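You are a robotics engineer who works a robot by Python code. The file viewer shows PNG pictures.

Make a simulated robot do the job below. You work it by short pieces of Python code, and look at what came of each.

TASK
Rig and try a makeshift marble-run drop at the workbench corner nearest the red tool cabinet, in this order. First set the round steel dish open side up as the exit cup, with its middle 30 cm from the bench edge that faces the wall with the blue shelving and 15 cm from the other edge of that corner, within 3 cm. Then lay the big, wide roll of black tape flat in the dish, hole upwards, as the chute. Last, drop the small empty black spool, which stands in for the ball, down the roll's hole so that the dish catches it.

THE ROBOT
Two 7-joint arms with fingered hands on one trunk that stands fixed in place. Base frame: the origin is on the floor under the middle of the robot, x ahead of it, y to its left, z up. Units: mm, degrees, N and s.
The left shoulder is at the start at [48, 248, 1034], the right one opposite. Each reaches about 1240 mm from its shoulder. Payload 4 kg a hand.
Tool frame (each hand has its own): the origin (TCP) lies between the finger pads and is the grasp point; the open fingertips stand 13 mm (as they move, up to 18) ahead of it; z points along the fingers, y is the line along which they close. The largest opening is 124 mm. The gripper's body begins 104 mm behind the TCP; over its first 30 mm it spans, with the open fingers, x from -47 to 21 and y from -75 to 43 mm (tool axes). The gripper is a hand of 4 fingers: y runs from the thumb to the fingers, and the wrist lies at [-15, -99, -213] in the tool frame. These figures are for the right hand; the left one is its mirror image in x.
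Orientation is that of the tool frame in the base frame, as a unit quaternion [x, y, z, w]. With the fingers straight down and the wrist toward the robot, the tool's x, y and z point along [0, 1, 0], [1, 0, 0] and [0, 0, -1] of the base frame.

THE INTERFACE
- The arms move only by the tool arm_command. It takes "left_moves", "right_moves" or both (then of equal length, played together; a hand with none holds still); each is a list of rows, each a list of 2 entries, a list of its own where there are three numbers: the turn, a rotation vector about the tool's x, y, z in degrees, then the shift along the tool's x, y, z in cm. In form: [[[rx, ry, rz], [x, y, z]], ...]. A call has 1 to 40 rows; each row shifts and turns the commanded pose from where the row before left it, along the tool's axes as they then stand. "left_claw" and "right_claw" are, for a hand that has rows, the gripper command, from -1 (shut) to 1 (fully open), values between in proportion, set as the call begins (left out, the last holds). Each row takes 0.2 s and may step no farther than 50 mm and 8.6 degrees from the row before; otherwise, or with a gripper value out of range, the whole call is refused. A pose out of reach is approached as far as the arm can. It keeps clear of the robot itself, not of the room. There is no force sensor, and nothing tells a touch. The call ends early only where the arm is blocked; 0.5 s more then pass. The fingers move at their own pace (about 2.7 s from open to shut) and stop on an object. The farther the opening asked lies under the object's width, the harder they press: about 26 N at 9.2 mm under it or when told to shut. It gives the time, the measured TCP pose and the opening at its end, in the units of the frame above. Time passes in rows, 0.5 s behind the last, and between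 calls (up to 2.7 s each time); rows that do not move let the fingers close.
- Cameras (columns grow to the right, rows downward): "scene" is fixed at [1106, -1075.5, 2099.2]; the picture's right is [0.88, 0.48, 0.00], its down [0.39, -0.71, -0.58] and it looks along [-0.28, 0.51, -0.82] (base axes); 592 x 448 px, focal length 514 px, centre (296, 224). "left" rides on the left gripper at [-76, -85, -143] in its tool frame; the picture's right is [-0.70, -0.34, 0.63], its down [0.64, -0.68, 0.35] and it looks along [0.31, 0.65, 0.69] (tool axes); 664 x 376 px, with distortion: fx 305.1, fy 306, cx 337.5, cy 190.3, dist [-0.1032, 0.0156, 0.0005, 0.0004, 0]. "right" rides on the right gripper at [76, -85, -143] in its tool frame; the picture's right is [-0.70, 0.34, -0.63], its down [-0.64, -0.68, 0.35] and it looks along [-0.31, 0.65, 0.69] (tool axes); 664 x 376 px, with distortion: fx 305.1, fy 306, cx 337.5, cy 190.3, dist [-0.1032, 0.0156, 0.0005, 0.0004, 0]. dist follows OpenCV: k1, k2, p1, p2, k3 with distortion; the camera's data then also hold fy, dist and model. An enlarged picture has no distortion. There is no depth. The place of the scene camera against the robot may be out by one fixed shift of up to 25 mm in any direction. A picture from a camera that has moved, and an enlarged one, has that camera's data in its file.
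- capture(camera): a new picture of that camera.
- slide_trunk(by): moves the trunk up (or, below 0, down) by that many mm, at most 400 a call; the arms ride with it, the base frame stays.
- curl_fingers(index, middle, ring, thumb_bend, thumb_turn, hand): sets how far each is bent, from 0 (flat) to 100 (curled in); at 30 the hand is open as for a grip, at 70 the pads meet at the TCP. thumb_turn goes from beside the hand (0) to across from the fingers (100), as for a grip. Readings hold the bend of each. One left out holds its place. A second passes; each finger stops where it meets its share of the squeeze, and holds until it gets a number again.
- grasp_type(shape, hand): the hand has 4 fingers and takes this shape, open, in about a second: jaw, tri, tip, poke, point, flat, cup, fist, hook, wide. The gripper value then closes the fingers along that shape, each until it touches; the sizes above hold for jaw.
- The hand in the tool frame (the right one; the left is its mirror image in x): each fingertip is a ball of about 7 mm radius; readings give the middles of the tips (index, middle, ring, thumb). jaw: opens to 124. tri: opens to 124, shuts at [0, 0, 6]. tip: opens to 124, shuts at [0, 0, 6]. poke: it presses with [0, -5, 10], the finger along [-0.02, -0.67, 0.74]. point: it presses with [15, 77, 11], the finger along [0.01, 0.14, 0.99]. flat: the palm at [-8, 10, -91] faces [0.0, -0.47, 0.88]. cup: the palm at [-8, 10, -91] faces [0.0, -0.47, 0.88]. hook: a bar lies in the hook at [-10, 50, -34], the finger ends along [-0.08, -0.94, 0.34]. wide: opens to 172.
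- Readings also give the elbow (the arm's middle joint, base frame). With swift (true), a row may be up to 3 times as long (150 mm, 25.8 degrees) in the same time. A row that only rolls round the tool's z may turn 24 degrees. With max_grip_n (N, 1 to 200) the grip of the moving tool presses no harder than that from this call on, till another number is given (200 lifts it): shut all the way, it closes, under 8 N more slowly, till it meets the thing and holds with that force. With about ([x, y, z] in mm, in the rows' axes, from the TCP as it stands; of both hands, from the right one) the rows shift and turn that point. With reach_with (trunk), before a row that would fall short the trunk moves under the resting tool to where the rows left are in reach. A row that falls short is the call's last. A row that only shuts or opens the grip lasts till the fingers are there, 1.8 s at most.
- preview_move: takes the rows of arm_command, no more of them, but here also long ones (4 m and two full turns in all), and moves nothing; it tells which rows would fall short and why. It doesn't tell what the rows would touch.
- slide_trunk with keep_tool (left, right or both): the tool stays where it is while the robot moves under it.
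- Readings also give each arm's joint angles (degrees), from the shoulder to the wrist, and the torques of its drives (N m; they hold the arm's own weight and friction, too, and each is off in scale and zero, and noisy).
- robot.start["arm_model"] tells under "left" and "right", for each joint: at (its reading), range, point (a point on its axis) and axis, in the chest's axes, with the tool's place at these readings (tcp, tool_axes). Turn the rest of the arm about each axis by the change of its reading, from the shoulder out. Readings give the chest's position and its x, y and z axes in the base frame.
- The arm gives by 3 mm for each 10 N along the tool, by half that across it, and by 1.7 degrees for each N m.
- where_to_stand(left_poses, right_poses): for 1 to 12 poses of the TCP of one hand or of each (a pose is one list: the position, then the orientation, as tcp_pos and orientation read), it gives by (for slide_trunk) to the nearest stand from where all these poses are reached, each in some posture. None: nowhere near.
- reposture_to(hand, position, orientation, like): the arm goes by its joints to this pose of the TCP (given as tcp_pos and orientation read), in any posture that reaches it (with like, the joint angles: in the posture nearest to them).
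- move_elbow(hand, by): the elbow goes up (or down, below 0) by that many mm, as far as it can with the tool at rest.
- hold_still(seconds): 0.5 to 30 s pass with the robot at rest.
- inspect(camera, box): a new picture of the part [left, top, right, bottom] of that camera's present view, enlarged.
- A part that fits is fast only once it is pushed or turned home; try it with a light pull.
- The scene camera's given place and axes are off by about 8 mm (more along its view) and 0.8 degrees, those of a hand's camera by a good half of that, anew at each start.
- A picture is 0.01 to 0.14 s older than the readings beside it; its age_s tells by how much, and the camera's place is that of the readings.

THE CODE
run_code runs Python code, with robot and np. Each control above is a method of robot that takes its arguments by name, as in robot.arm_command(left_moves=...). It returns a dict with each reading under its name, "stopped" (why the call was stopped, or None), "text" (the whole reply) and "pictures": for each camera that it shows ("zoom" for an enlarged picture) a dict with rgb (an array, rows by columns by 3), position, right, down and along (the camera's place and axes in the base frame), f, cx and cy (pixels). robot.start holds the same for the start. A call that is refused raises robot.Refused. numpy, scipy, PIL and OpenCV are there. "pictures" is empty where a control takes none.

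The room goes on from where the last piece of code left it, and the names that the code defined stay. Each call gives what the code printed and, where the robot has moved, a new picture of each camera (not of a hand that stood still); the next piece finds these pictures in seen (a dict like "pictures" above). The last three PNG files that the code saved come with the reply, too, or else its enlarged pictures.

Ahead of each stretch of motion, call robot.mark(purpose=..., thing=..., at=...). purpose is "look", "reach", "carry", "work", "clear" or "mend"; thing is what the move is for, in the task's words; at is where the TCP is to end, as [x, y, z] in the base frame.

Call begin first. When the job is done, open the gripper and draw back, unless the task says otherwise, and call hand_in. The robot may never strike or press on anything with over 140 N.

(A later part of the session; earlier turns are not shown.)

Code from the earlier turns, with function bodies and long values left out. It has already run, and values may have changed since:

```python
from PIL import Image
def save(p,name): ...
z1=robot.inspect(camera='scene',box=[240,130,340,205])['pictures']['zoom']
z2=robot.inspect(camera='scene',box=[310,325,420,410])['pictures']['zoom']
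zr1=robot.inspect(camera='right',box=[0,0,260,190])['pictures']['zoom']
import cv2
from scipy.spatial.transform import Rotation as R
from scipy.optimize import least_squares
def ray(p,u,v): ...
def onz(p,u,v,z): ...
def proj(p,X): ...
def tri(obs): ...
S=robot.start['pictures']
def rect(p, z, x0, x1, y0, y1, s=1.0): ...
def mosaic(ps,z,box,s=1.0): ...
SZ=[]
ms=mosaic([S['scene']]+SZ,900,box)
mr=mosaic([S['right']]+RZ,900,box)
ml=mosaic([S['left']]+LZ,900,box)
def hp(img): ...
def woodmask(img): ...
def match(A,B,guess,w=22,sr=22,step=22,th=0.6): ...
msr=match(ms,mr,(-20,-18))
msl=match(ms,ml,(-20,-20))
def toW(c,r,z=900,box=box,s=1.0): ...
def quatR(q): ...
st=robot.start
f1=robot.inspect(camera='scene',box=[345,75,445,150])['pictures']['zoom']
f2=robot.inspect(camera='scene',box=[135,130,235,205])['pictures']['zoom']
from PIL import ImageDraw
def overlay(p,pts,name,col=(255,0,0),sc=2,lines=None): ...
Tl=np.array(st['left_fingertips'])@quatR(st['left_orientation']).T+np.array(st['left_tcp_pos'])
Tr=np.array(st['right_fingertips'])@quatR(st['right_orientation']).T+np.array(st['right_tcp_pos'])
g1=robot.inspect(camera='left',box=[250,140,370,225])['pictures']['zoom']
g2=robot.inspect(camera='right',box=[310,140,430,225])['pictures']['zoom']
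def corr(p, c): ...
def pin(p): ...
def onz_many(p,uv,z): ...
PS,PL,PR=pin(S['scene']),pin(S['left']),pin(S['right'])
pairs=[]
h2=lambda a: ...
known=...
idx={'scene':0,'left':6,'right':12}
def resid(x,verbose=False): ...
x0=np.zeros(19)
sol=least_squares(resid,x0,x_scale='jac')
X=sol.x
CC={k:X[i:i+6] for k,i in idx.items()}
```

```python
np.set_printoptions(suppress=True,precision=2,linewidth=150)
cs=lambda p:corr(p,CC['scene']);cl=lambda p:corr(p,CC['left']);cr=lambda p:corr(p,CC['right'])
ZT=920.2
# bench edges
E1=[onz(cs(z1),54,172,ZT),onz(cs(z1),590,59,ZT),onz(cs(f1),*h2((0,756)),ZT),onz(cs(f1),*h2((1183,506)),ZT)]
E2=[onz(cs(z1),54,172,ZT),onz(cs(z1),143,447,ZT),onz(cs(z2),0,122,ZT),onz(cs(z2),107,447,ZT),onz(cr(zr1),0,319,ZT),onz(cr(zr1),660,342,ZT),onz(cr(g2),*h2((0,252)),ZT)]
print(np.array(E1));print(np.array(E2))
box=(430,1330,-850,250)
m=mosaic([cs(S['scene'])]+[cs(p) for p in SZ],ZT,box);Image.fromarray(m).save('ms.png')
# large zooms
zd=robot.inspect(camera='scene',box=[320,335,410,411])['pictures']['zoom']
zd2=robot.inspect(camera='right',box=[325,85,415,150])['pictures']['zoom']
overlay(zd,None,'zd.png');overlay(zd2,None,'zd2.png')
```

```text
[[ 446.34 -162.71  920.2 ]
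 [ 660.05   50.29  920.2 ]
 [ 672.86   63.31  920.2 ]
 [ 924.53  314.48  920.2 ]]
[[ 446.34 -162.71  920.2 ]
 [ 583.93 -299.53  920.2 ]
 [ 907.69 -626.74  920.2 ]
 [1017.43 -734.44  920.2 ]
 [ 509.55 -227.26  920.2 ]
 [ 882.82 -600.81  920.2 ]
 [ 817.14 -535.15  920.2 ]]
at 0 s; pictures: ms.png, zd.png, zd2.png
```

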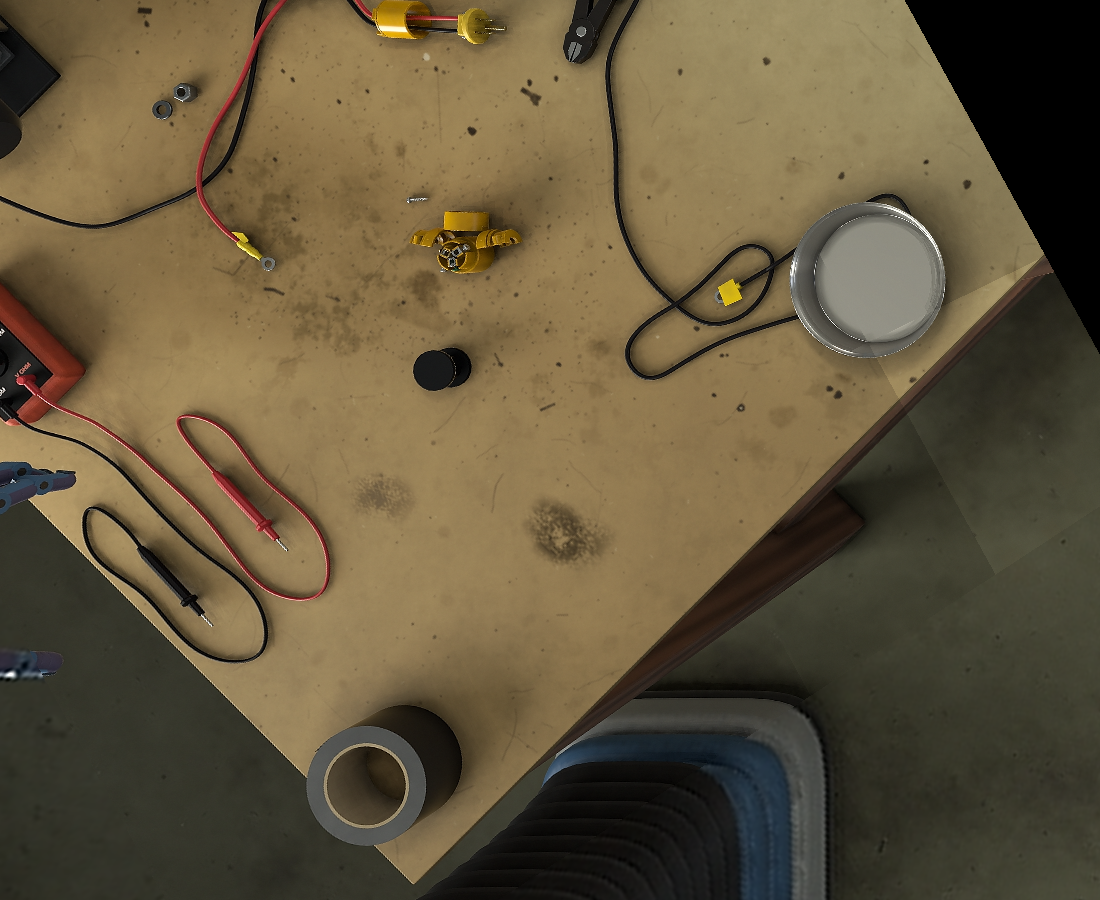

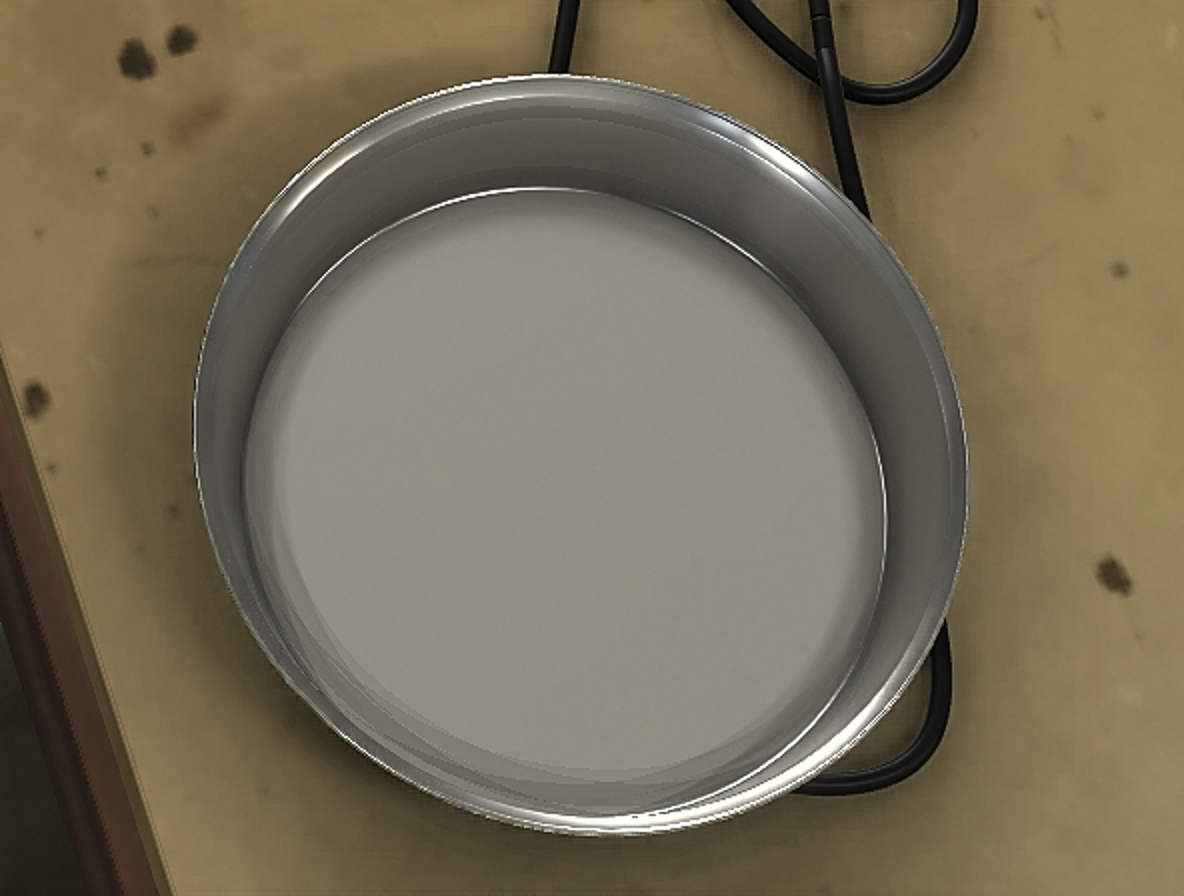

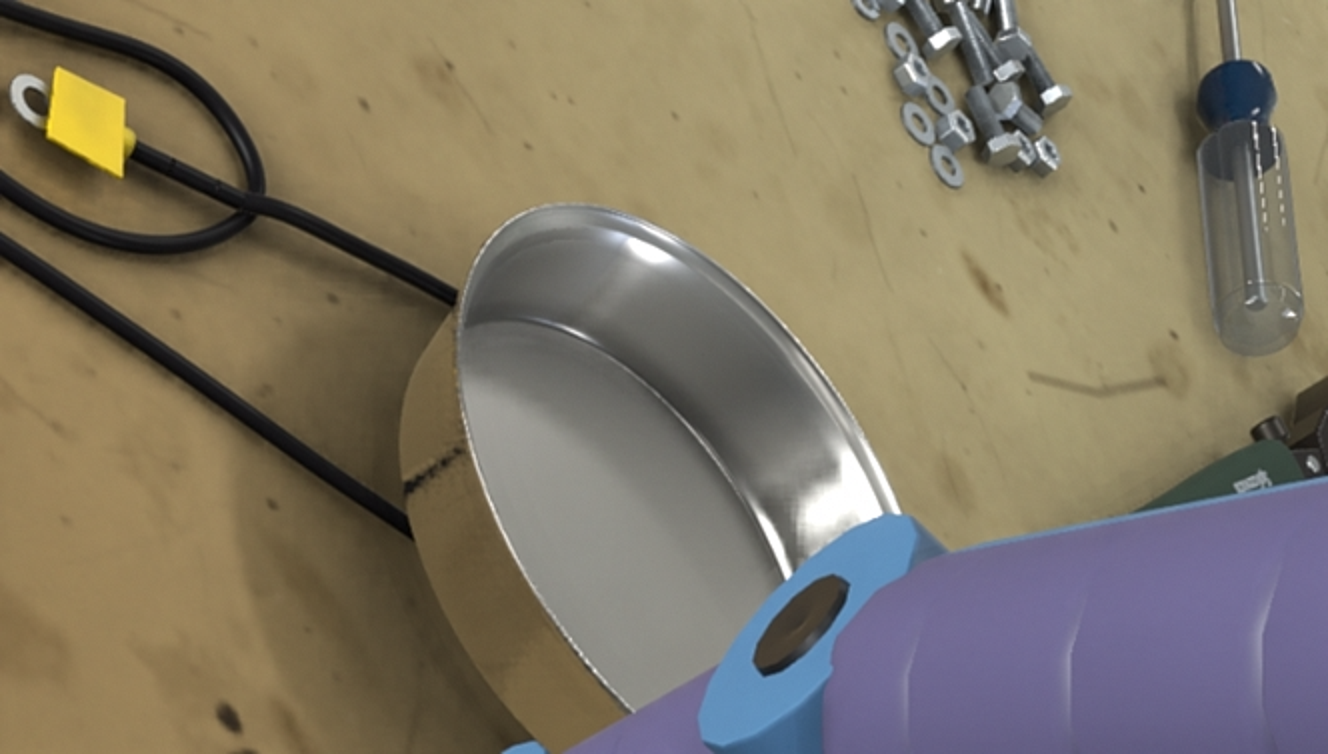

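```python
def circ(c,r,n=(0,0,1),N=720):
    n=np.array(n,float);n/=np.linalg.norm(n);a=np.cross([0,1,0],n);a/=np.linalg.norm(a);b=np.cross(n,a)
    t=np.linspace(0,2*np.pi,N,endpoint=False)
    return np.array(c)+r*(np.cos(t)[:,None]*a+np.sin(t)[:,None]*b)
def cres(p,uv,c,r,n=(0,0,1)):
    P=proj(p,circ(c,r,n,360));out=[]
    sc=((np.array(c)-p['position'])@p['along'])/p['f']
    for q in uv:
        i=np.argmin(((P-q)**2).sum(1));t=P[(i+1)%360]-P[i-1];t/=np.linalg.norm(t)
        out.append((t[0]*(q-P[i])[1]-t[1]*(q-P[i])[0])*sc)
    return np.array(out)
def fitc(obs,x0,tilt=False,z=None):
    def f(x):
        n=(x[4],x[5],1) if tilt else (0,0,1)
        c=[x[0],x[1],x[2] if z is None else z]
        return np.concatenate([cres(p,uv,c,x[3],n) for p,uv in obs])
    s=least_squares(f,list(x0)+([0,0] if tilt else []),diff_step=1e-5 if not tilt else None)
    x=s.x.copy()
    if z is not None:x[2]=z
    return x,np.sqrt(np.mean(s.fun**2))
rimS=h2([(560,73),(193,430),(969,480),(610,836),(869,222),(945,620),(800,792),(290,181),(300,697),(420,101),(700,102),(235,601)])
rimR=h2([(570,203),(456,305),(462,420),(520,570),(630,714),(700,252),(800,345),(898,513),(490,236)])
print('rim',fitc([(cs(zd),rimS),(cr(zd2),rimR)],[1050,-630,965,75]))
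print('rim tilt',fitc([(cs(zd),rimS),(cr(zd2),rimR)],[1050,-630,965,75],True))
flS=h2([(545,188),(886,510),(243,480),(400,221),(700,224),(820,334),(810,732),(660,813),(300,302)])
flR=h2([(510,319),(575,333),(650,387),(720,468),(785,575)])
print('floor',fitc([(cs(zd),flS),(cr(zd2),flR)],[1050,-630,925,65]))
# roll
t1=robot.inspect(camera='scene',box=[255,140,315,190])['pictures']['zoom']
t2=robot.inspect(camera='right',box=[0,25,80,140])['pictures']['zoom']
overlay(t1,None,'t1.png');overlay(t2,None,'t2.png')
```

```text
rim (array([1053.44, -634.35,  965.58,   75.03]), np.float64(0.3192222402434318))
rim tilt (array([1053.45, -634.34,  965.58,   75.07,    0.  ,    0.  ]), np.float64(0.3054628391216706))
floor (array([1053.2 , -634.7 ,  936.53,   63.51]), np.float64(0.4313861318210977))
at 0 s; pictures: t1.png, t2.png
```

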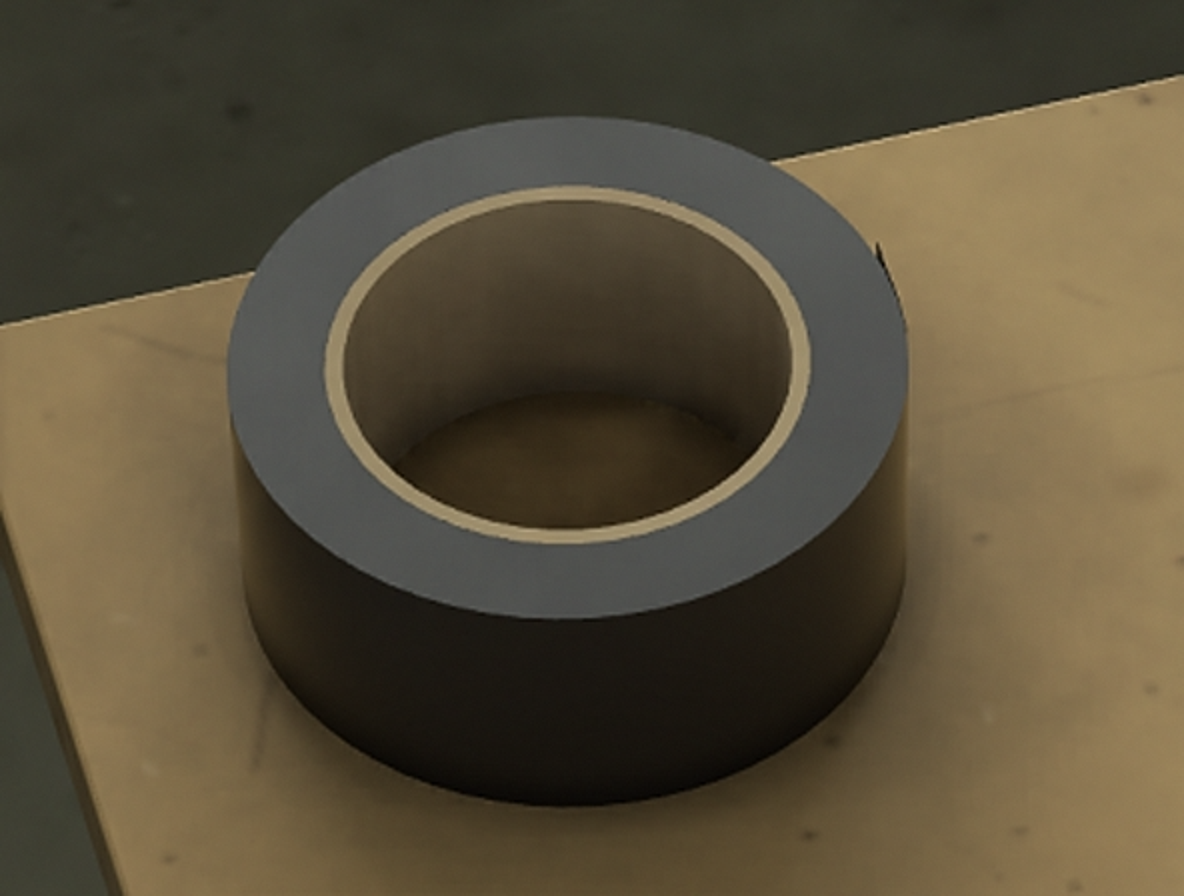

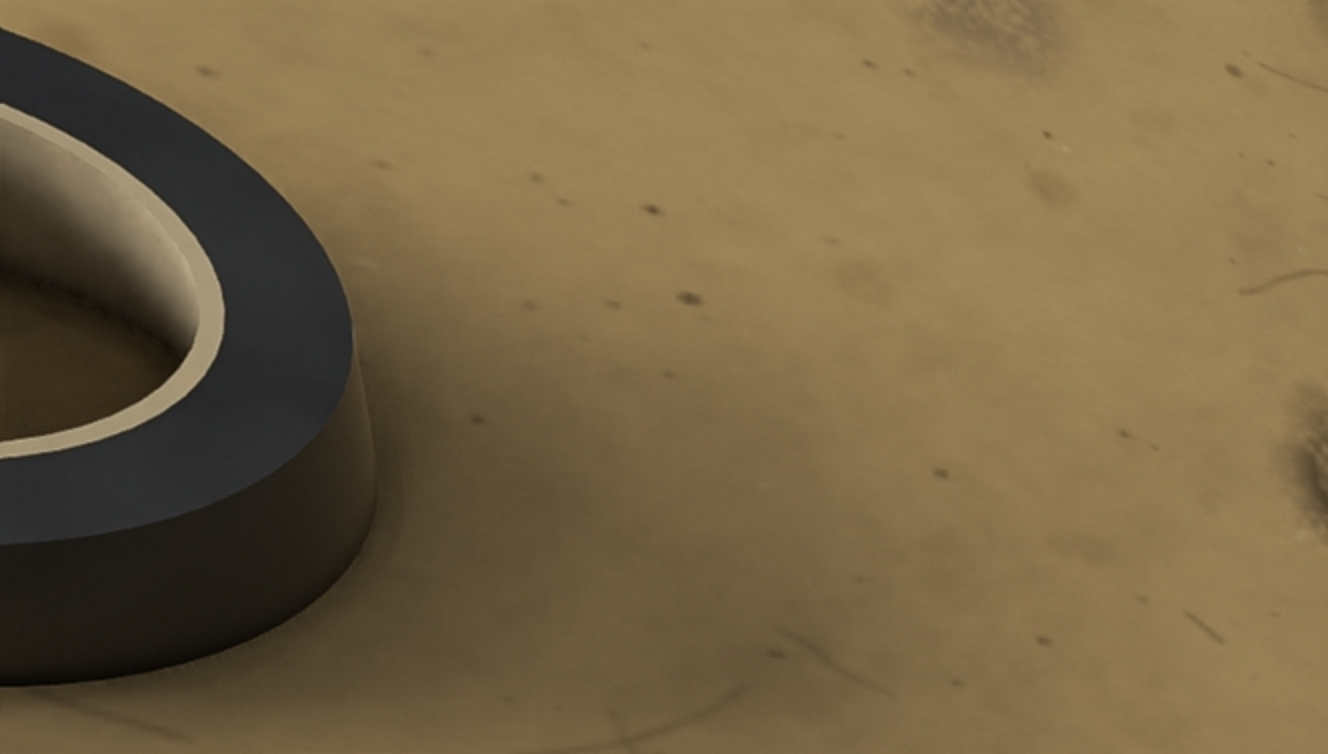

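```python
oS=h2([(570,115),(227,370),(908,360),(565,619),(255,272),(772,162),(350,570),(800,558)])
oR=h2([(0,28),(200,130),(300,217),(353,335),(300,450),(150,523),(0,545)])
print('roll top',fitc([(cs(t1),oS),(cr(t2),oR)],[560,-150,970,57]))
iS=h2([(570,199),(343,362),(793,358),(567,529)])
iR=h2([(0,120),(199,310),(150,398),(0,441)])
print('roll hole',fitc([(cs(t1),iS),(cr(t2),iR)],[560,-150,970,38]))
bS=h2([(570,807),(400,771),(750,766),(280,668),(870,657)])
bR=h2([(10,686),(200,659),(320,597),(372,520)])
print('roll bottom',fitc([(cs(t1),bS),(cr(t2),bR)],[560,-150,920,57]))
s1=robot.inspect(camera='scene',box=[378,215,418,245])['pictures']['zoom']
s2=robot.inspect(camera='right',box=[180,0,240,34])['pictures']['zoom']
s3=robot.inspect(camera='left',box=[455,165,520,207])['pictures']['zoom']
overlay(s1,None,'s1.png');overlay(s2,None,'s2.png');overlay(s3,None,'s3.png')
```

```text
roll top (array([ 567.93, -153.18,  966.8 ,   57.83]), np.float64(0.3521134485226816))
roll hole (array([ 567.94, -153.75,  967.5 ,   37.92]), np.float64(0.21876657329708976))
roll bottom (array([ 568.46, -155.07,  919.27,   55.96]), np.float64(0.20375851939949688))
at 0 s; pictures: s1.png, s2.png, s3.png
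```

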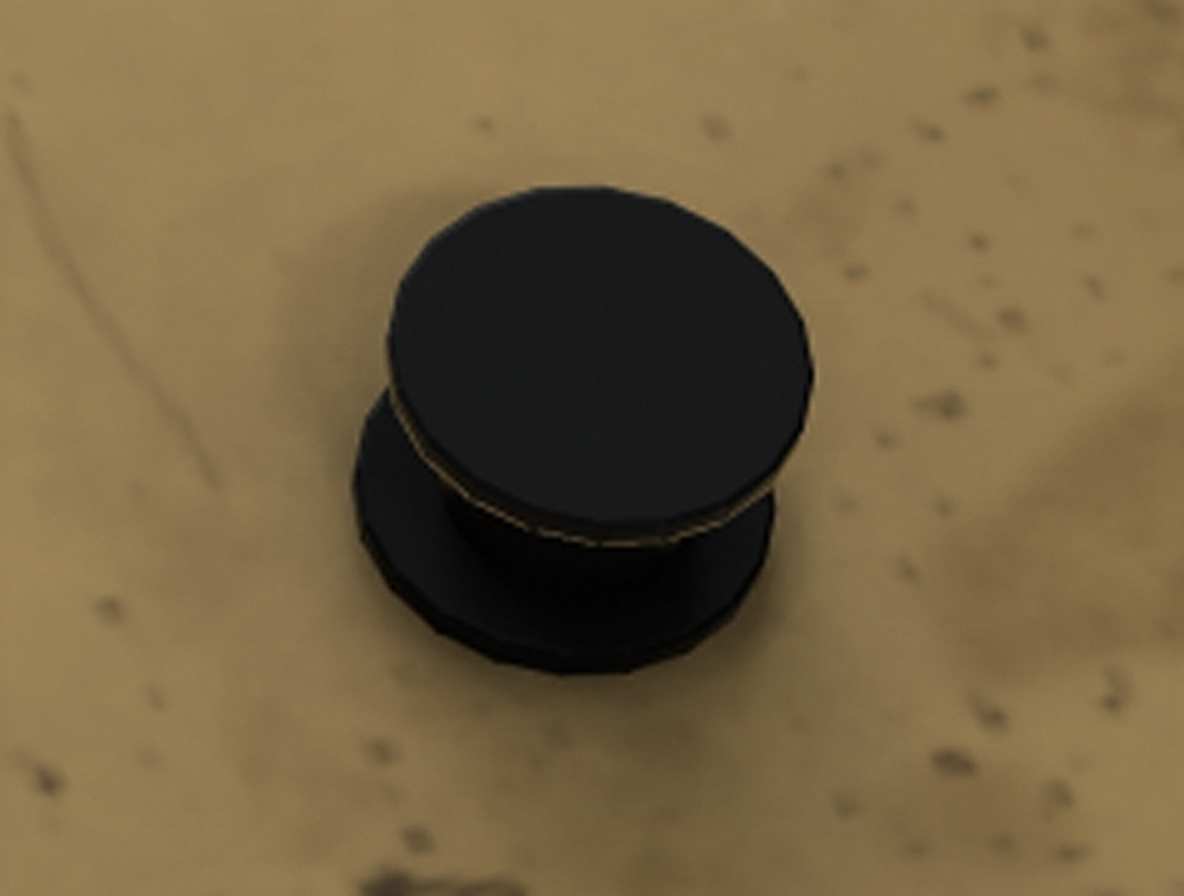

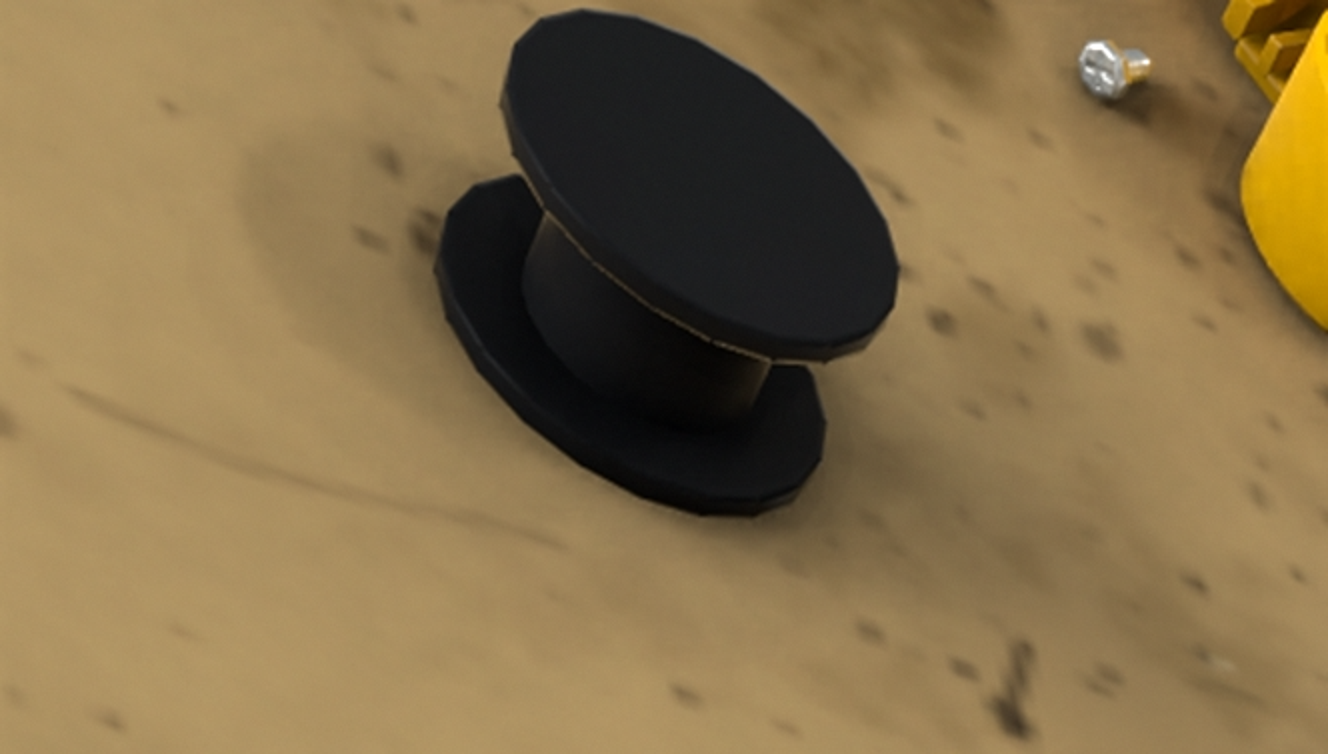

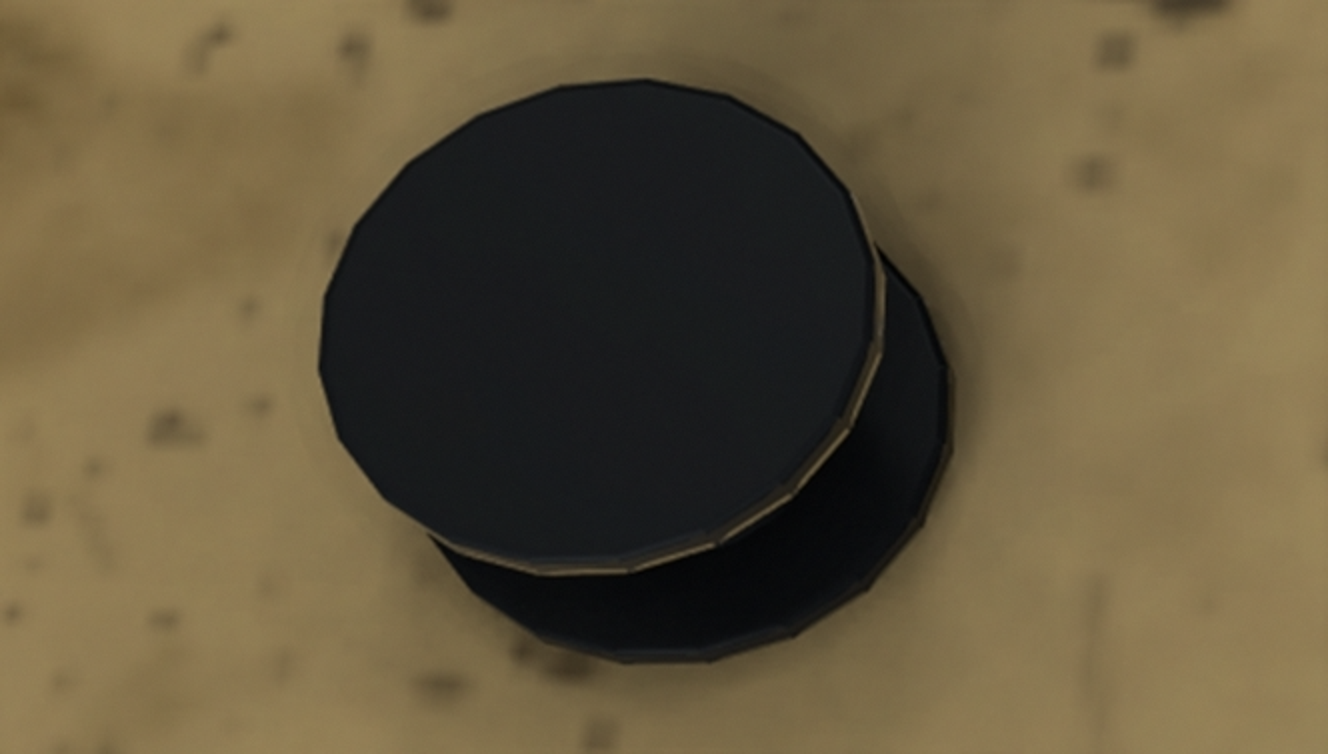

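```python
a=h2([(580,186),(388,345),(814,370),(610,526),(720,228),(440,232),(470,482),(760,478)])
b=h2([(585,9),(502,100),(897,265),(800,339),(750,72),(600,240)])
c=h2([(645,79),(320,365),(876,290),(580,562),(410,163),(798,133),(385,497),(790,485)])
print('spool top',fitc([(cs(s1),a),(cr(s2),b),(cl(s3),c)],[960,-200,945,20]))
a=h2([(590,675),(400,592),(738,612),(490,662)])
b=h2([(445,312),(530,427),(640,496),(750,515)])
c=h2([(715,660),(868,587),(953,445),(625,662)])
print('spool bot',fitc([(cs(s1),a),(cr(s2),b),(cl(s3),c)],[960,-200,920,20]))
corner=np.array([446.3,-163.2]);e1=np.array([1,1])/2**.5;e2=np.array([1,-1])/2**.5
TG=corner+300*e2+150*e1;print('target',TG)
a1=robot.inspect(camera='scene',box=[420,0,592,130])['pictures']['zoom']
a2=robot.inspect(camera='scene',box=[420,80,592,300])['pictures']['zoom']
a3=robot.inspect(camera='right',box=[360,0,560,140])['pictures']['zoom']
```

```text
spool top (array([ 963.04, -201.35,  944.89,   19.91]), np.float64(0.27077109767534735))
spool bot (array([ 963.24, -201.29,  920.47,   19.98]), np.float64(0.2260145398655091))
target [ 764.5  -269.27]
at 0 s; pictures: 045_zoom.png, 046_zoom.png, 047_zoom.png
```

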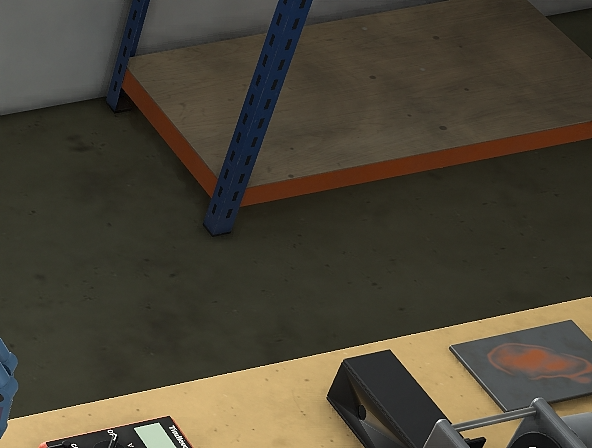

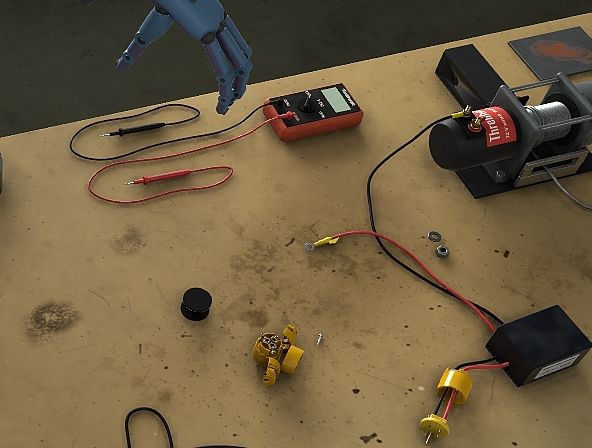

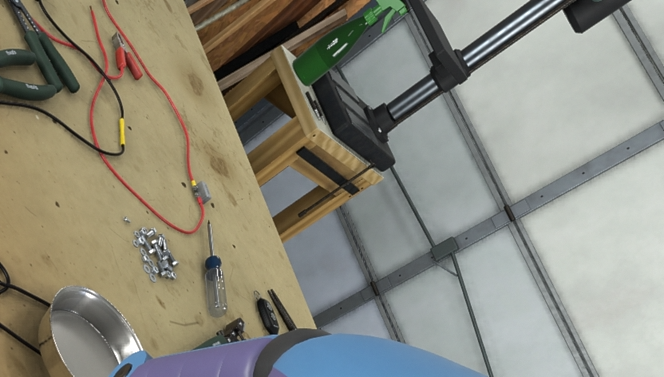

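```python
def totool(P,r,h): return (np.array(P)-np.array(r[h+'_tcp_pos']))@quatR(r[h+'_orientation'])
def ontoolx(p,uv,x,r,h):
    o,d=ray(p,*uv);Rm=quatR(r[h+'_orientation']);o=(o-np.array(r[h+'_tcp_pos']))@Rm;d=d@Rm
    return o+d*(x-o[0])/d[0]
for n,uv,x in [('th base',(425,122),-10),('th j1',(303,298),-10),('th j2',(226,399),-8),('th tip',(190,452),0),('ix base',(692,283),-12),('ix pip',(777,530),-18),('ix dip',(780,646),-16),('ix tip',(772,697),-8)]:
    print(n,ontoolx(cs(f1),h2(uv),x,st,'left'))
print('pip',totool(tri([(cs(f1),*h2((777,530))),(cl(g1),*h2((400,15)))])[0],st,'left'))
print('dip',totool(tri([(cs(f1),*h2((780,646))),(cl(g1),*h2((670,163)))])[0],st,'left'))
print('thj1',totool(tri([(cs(f1),*h2((303,298))),(cl(S['left']),*h2((628,626)))])[0],st,'left'))
print('thj2',totool(tri([(cs(f1),*h2((226,399))),(cl(S['left']),*h2((760,715)))])[0],st,'left'))
# dish outer silhouette
sil=h2([(401,450),(412,535),(440,605),(480,670),(545,748)])
for z in (925,928,932,936,940):
    print(z,[round(float(np.linalg.norm(onz(cr(zd2),*q,z)[:2]-[1053.4,-634.4])),1) for q in sil])
def f(x): return np.concatenate([cres(p,uv,x[:3],x[3],(x[4]/100,x[5]/100,1)) for p,uv in [(cs(zd),rimS),(cr(zd2),rimR)]])
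print(least_squares(f,[1053,-634,965,75,1,1],diff_step=1e-3).x)
zd3=robot.inspect(camera='right',box=[340,105,385,150])['pictures']['zoom']
overlay(zd3,None,'zd3.png')
```

```text
th base [ -10.    -26.06 -111.46]
th j1 [-10.   -46.11 -58.05]
th j2 [ -8.   -60.62 -22.9 ]
th tip [  0.   -70.02   2.39]
ix base [-12.    34.58 -96.59]
ix pip [-18.    63.97 -48.81]
ix dip [-16.    69.72 -17.58]
ix tip [-8.   68.87  4.21]
pip [-17.93  63.83 -48.12]
dip [-16.57  69.77 -17.82]
thj1 [-14.61 -44.79 -61.36]
thj2 [-10.66 -59.94 -25.03]
925 [55.0, 51.8, 49.8, 48.7, 50.8]
928 [57.0, 55.2, 53.8, 52.9, 54.5]
932 [60.1, 59.8, 59.1, 58.4, 59.4]
936 [63.6, 64.6, 64.5, 64.0, 64.5]
940 [67.4, 69.6, 69.9, 69.5, 69.6]
[1053.45 -634.34  965.58   75.07    0.32    0.03]
at 0 s; pictures: zd3.png
```

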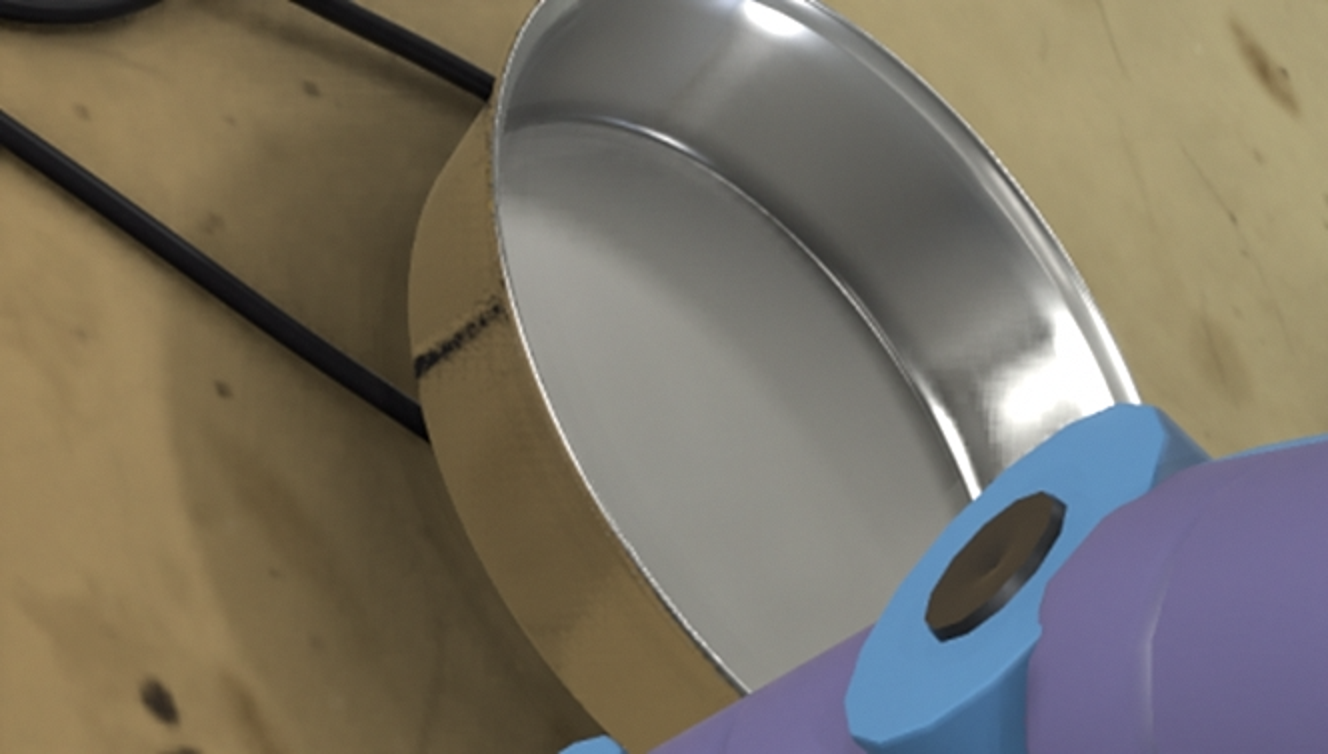

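```python
from scipy.spatial.transform import Slerp
AM=st['arm_model'];last=dict(st)
def fk(h,q,rd=None):
    rd=rd or last
    m=AM[h];Rr=np.eye(3);t=np.zeros(3);pts=[]
    for i in range(7):
        a=np.array(m['axis'][i]);p=np.array(m['point'][i]);pts.append(Rr@p+t)
        Ri=R.from_rotvec(a/np.linalg.norm(a)*np.radians(q[i]-m['at'][i])).as_matrix()
        t=t+Rr@(p-Ri@p);Rr=Rr@Ri
    C=np.array(rd['chest axes']).T;c=np.array(rd['chest position'])+[6.3,-5.3,-6.4]
    return C@(Rr@np.array(m['tcp'])+t)+c, C@Rr@np.array(m['tool_axes']).T, np.array(pts)@C.T+c
def ik(h,P,Rm,q0,w=0.02):
    rg=np.array(AM[h]['range'])
    def f(q):
        p,M,_=fk(h,q)
        mid=rg.mean(1);half=(rg[:,1]-rg[:,0])/2
        return np.r_[p-P,R.from_matrix(M.T@Rm).as_rotvec()*200,w*(q-q0),1.0*((q-mid)/half)**4]
    s=least_squares(f,np.clip(q0,rg[:,0]+.1,rg[:,1]-.1),bounds=(rg[:,0],rg[:,1]))
    return s.x,np.linalg.norm(s.fun[:6])
def grasp_R(az,tilt,lean):
    # tool y points outward at azimuth az; tilt: tool z leans toward -y side; lean: about tool y
    y=np.array([np.cos(np.radians(az)),np.sin(np.radians(az)),0]);z=np.array([0,0,-1.]);x=np.cross(y,z)
    return np.c_[x,y,z]@R.from_euler('x',tilt,degrees=True).as_matrix()@R.from_euler('y',lean,degrees=True).as_matrix()
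def rows_from(P0,R0,poses):
    rows=[]
    for P,M in poses:
        rows.append([np.degrees(R.from_matrix(R0.T@M).as_rotvec()).tolist(),(R0.T@(P-P0)/10).tolist()]);P0,R0=P,M
    return rows
DC=np.array([1053.4,-634.4]);ZR=965.6
print(grasp_R(225,30,0))
qr=np.array(st['right_joint angles'])
for az in (180,200,225,250,270):
  for lean in (0,15,30):
    M=grasp_R(az,30,lean);u=np.array([np.cos(np.radians(az)),np.sin(np.radians(az))])
    P=np.r_[DC+69*u,953]
    q,e=ik('right',P,M,qr);print(az,lean,q.round(0),round(e,1),'elbow',fk('right',q)[2][3].round(0),'wrist',fk('right',q)[2][5].round(0))
```

```text
[[ 0.71 -0.61  0.35]
 [-0.71 -0.61  0.35]
 [ 0.   -0.5  -0.87]]
180 0 [ 111.   42.  -92.   43.   90. -102. -172.] 34.1 elbow [ 460. -572. 1103.] wrist [ 934. -596. 1181.]
180 15 [ 115.   36. -105.   37.   89. -102. -172.] 6.3 elbow [ 485. -529. 1126.] wrist [ 963. -561. 1176.]
180 30 [ 108.   33.  -88.   37.   65. -109. -165.] 0.1 elbow [ 505. -508. 1086.] wrist [ 982. -515. 1156.]
200 0 [ 108.   27.  -60.    9.   53. -107.  139.] 1.9 elbow [ 525. -461. 1109.] wrist [ 961. -650. 1187.]
200 15 [  99.   35.  -52.   37.   43. -111.  158.] 0.0 elbow [ 496. -530. 1034.] wrist [ 950. -598. 1178.]
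200 30 [  86.   25.  -12.   47.   -7. -115.  154.] 0.1 elbow [ 524. -462.  939.] wrist [ 945. -547. 1156.]
225 0 [ 108.   28.  -61.    8.   51. -100.  113.] 20.5 elbow [ 520. -472. 1108.] wrist [ 951. -674. 1183.]
225 15 [ 101.   36.  -56.   30.   46. -102.  130.] 0.0 elbow [ 493. -533. 1053.] wrist [ 944. -645. 1178.]
225 30 [  92.   40.  -47.   49.   34. -101.  145.] 0.0 elbow [ 467. -569.  990.] wrist [ 918. -601. 1156.]
250 0 [108.  29. -59.   8.  49. -91.  89.] 44.7 elbow [ 518. -477. 1105.] wrist [ 947. -684. 1177.]
250 15 [108.  29. -61.   9.  51. -87.  96.] 8.6 elbow [ 519. -478. 1103.] wrist [ 948. -684. 1174.]
250 30 [ 95.  41. -49.  41.  42. -89. 117.] 0.0 elbow [ 466. -572. 1010.] wrist [ 916. -661. 1156.]
270 0 [107.  29. -56.   8.  47. -84.  70.] 64.9 elbow [ 519. -476. 1103.] wrist [ 949. -681. 1173.]
270 15 [107.  30. -57.   8.  52. -80.  77.] 31.1 elbow [ 516. -484. 1100.] wrist [ 942. -697. 1167.]
270 30 [102.  35. -53.  20.  52. -78.  88.] 0.1 elbow [ 497. -526. 1064.] wrist [ 934. -706. 1156.]
at 0 s; pictures: none, as the robot has not moved
```

```python
from scipy.interpolate import CubicSpline, PchipInterpolator
def pose(h,r=None):
    r=r or last
    return np.array(r[h+'_tcp_pos'],float),quatR(r[h+'_orientation'])
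def path(P0,R0,vias,R1,vmax=38,wmax=7.0,rot=(0,1),n=None,ease=(True,True)):
    # Bezier-like flowing path through control points; rotation spread over the share rot of the way
    pts=np.array([P0]+list(vias),float)
    from scipy.interpolate import BSpline
    k=min(3,len(pts)-1);kn=np.r_[np.zeros(k),np.linspace(0,1,len(pts)-k+1),np.ones(k)]
    u=np.linspace(0,1,600);C=BSpline(kn,pts,k)(u)
    s=np.r_[0,np.cumsum(np.linalg.norm(np.diff(C,axis=0),axis=1))];L=s[-1];sn=s/L if L>1e-6 else u
    rv=R.from_matrix(R0.T@R1).as_rotvec();A=np.degrees(np.linalg.norm(rv))
    fr=np.clip((sn-rot[0])/(rot[1]-rot[0]),0,1);fr=0.6*fr+0.4*(fr*fr*(3-2*fr))
    cost=np.r_[0,np.cumsum(((np.diff(s)/vmax)**4+(np.diff(fr)*A/wmax)**4)**0.25)]
    a0=2.0 if ease[0] else 1e-6;a1=3.5 if ease[1] else 1e-6
    N=n or int(np.ceil(cost[-1]+(a0+a1)/2))
    t=np.linspace(0,N,2001);v=np.minimum(1,np.minimum(t/a0,(N-t)/a1));d=np.cumsum(v);d=(d-d[0])/(d[-1]-d[0])*cost[-1]
    cc=np.interp(np.arange(1,N+1),t,d);out=[]
    for c in cc:
        out.append((np.array([np.interp(c,cost,C[:,j]) for j in range(3)]),R0@R.from_rotvec(rv*np.interp(c,cost,fr)).as_matrix()))
    return out
def simq(h,poses,q0=None):
    q=np.array(last[h+'_joint angles']) if q0 is None else q0
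    for i,(P,M) in enumerate(poses):
        q,e=ik(h,P,M,q,0.05)
        if i%3==0 or i==len(poses)-1: print(i,P.round(0),q.round(0),round(e,1),'elb',fk(h,q)[2][3].round(0))
    return q
AZ=230;MD=grasp_R(AZ,27,22);u=np.array([np.cos(np.radians(AZ)),np.sin(np.radians(AZ)),0])
# thumb ball centre at z=954 against the inner wall
rw=lambda z:63.5+(z-936)*np.tan(np.radians(17.5))
thumb=np.r_[DC,0]+u*(rw(954)-7/np.cos(np.radians(17.5))-0.3)+[0,0,954]
PD=thumb-MD@np.array([0,-7.6,6])
print('grasp',PD)
for nme,t in (('ix',[8,7,5]),('mid',[-9,7,5]),('ring',[-25,8,0]),('th',[0,-8,6])):
    w=PD+MD@np.array(t);print(nme,w,'r',np.linalg.norm(w[:2]-DC).round(1),'wall',rw(w[2]).round(1))
wd=u*np.sin(np.radians(17.5))+np.array([0,0,np.cos(np.radians(17.5))])
PRE=PD+wd*50
P0,R0=pose('right')
ps=path(P0,R0,[np.array([760,-600,1190.]),PD+wd*150,PRE],MD,rot=(0,0.92))
rows=rows_from(P0,R0,ps);print(len(rows),max(np.linalg.norm(r[0]) for r in rows),max(np.linalg.norm(r[1]) for r in rows))
simq('right',ps)
print(robot.preview_move(right_moves=rows_from(P0,R0,ps+[(PD,MD)]))['text'])
```

```text
grasp [1006.15 -687.22  955.51]
ix [1009.73 -697.4   950.87] r 76.7 wall 68.2
mid [ 999.52 -685.05  945.19] r 74.0 wall 66.4
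ring [ 986.54 -674.52  943.53] r 78.0 wall 65.9
th [1014.07 -681.27  954.18] r 61.2 wall 69.2
26 6.527736931943597 3.12095771094269
0 [ 511. -508. 1227.] [  99.   73.  -31.  114.   89. -114.   36.] 0.0 elb [ 226. -744. 1055.]
3 [ 586. -537. 1214.] [ 103.   73.  -41.  108.   80. -110.   45.] 0.0 elb [ 232. -742. 1062.]
6 [ 653. -565. 1199.] [ 105.   71.  -49.  102.   71. -108.   58.] 0.0 elb [ 249. -735. 1068.]
9 [ 714. -591. 1182.] [ 108.   68.  -56.   95.   65. -107.   73.] 0.0 elb [ 272. -725. 1075.]
12 [ 772. -616. 1164.] [ 110.   65.  -62.   88.   61. -108.   89.] 0.0 elb [ 299. -710. 1084.]
15 [ 829. -642. 1141.] [ 111.   60.  -67.   78.   58. -108.  105.] 0.0 elb [ 333. -688. 1094.]
18 [ 889. -668. 1112.] [ 112.   54.  -72.   66.   58. -107.  119.] 0.0 elb [ 376. -656. 1104.]
21 [ 955. -694. 1067.] [ 111.   46.  -75.   48.   58. -104.  131.] 0.0 elb [ 432. -603. 1109.]
24 [ 995. -700. 1008.] [109.  41. -76.  37.  59. -98. 133.] 0.0 elb [ 466. -565. 1096.]
25 [ 996. -699. 1003.] [109.  41. -77.  37.  59. -98. 133.] 0.0 elb [ 466. -566. 1094.]
every row is in reach
right fingertips at the last pose, as now bent (base frame): [[974.0, -739.0, 926.0], [964.0, -726.0, 920.0], [950.0, -715.0, 918.0], [1046.0, -639.0, 989.0]]
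at 0 s; pictures: scene
```

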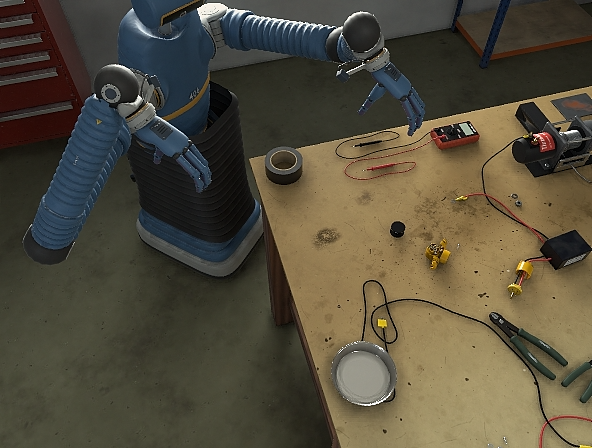

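```python
claw=lambda w:float(np.clip(2*w/124-1,-1,1))
def show(r,hands=('left','right')):
    print('t',r['t'],'stopped',r['stopped'])
    for h in hands:
        print(h,r[h+'_tcp_pos'],r[h+'_orientation'],'w',r[h+'_grip_width'],'bend',r[h+'_bend'],'\n tips',r[h+'_fingertips'],'\n q',r[h+'_joint angles'],'tq',r[h+'_joint torques'],'elbow',r[h+'_elbow'])
    print('chest',r['chest position'])
def err(h,P,M):
    p,m=pose(h);print('err',p-P,np.degrees(R.from_matrix(M.T@m).as_rotvec()))
robot.mark(purpose='reach',thing='round steel dish',at=PD.round(0).tolist())
last=robot.arm_command(right_moves=rows,right_claw=claw(28))
show(last);err('right',PRE,MD)
```

```text
t 5.6 stopped None
left [846.0, -103.1, 1207.8] [0.707, 0.707, 0.0, -0.001] w 123.5 bend [30.0, 30.0, 30.0, 30.0, 98.0] 
 tips [[-8.2, 69.2, 5.3], [8.9, 68.7, 5.5], [26.4, 70.0, -1.1], [0.3, -69.1, 1.2]] 
 q [108.0, 2.9, -50.9, 70.2, 46.9, -109.2, 49.0] tq [70.89, 1.36, 10.26, 1.73, -0.12, 0.38, 0.05] elbow [561.5, 244.2, 1125.5]
right [998.5, -698.4, 1004.0] [0.881, -0.369, 0.255, -0.148] w 29.3 bend [61.0, 61.0, 61.0, 60.0, 100.0] 
 tips [[7.5, 21.1, 4.7], [-9.1, 21.1, 4.9], [-24.6, 21.6, -0.3], [-0.4, -22.2, 6.8]] 
 q [99.9, 37.0, -46.8, 37.0, 33.1, -103.4, 127.2] tq [50.21, 0.18, 6.92, 9.62, -0.26, 0.03, -0.06] elbow [479.0, -542.7, 1058.1]
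chest [16.9, -4.5, 1041.5]
err [2.02 0.33 0.81] [-0.3   0.43 -0.05]
at 6 s; pictures: scene, right
```

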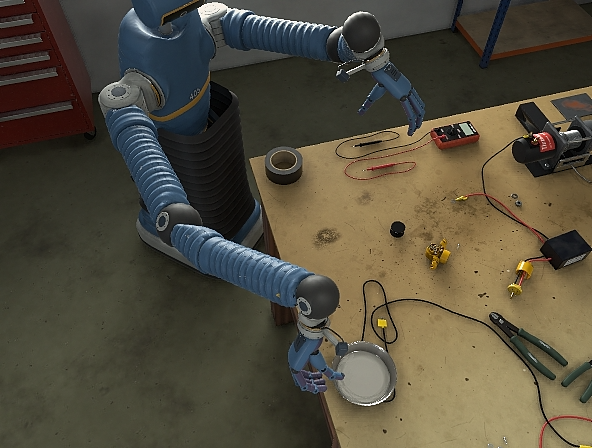

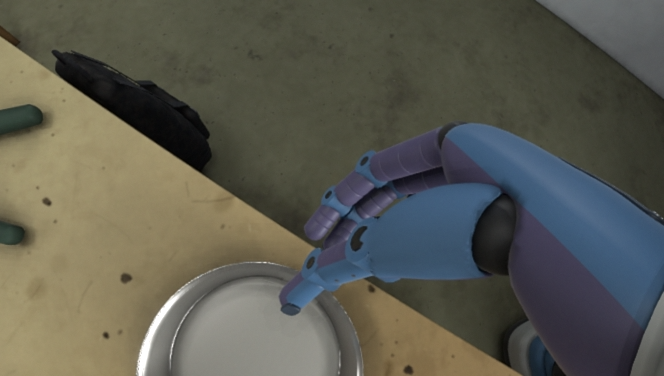

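```python
def tips(h,r=None):
    r=r or last;p,m=pose(h,r);return np.array(r[h+'_fingertips'])@m.T+p
pr=robot.inspect(camera='right',box=[120,170,420,376])['pictures']['zoom']
pz=robot.inspect(camera='scene',box=[280,320,400,411])['pictures']['zoom']
model=np.r_[circ([*DC,ZR],75,N=60),circ([*DC,936.5],63.5,N=60),tips('right')]
overlay(cr(pr),model,'a.png');overlay(cs(pz),model,'b.png')
```

```text
at 6 s; pictures: a.png, b.png
```

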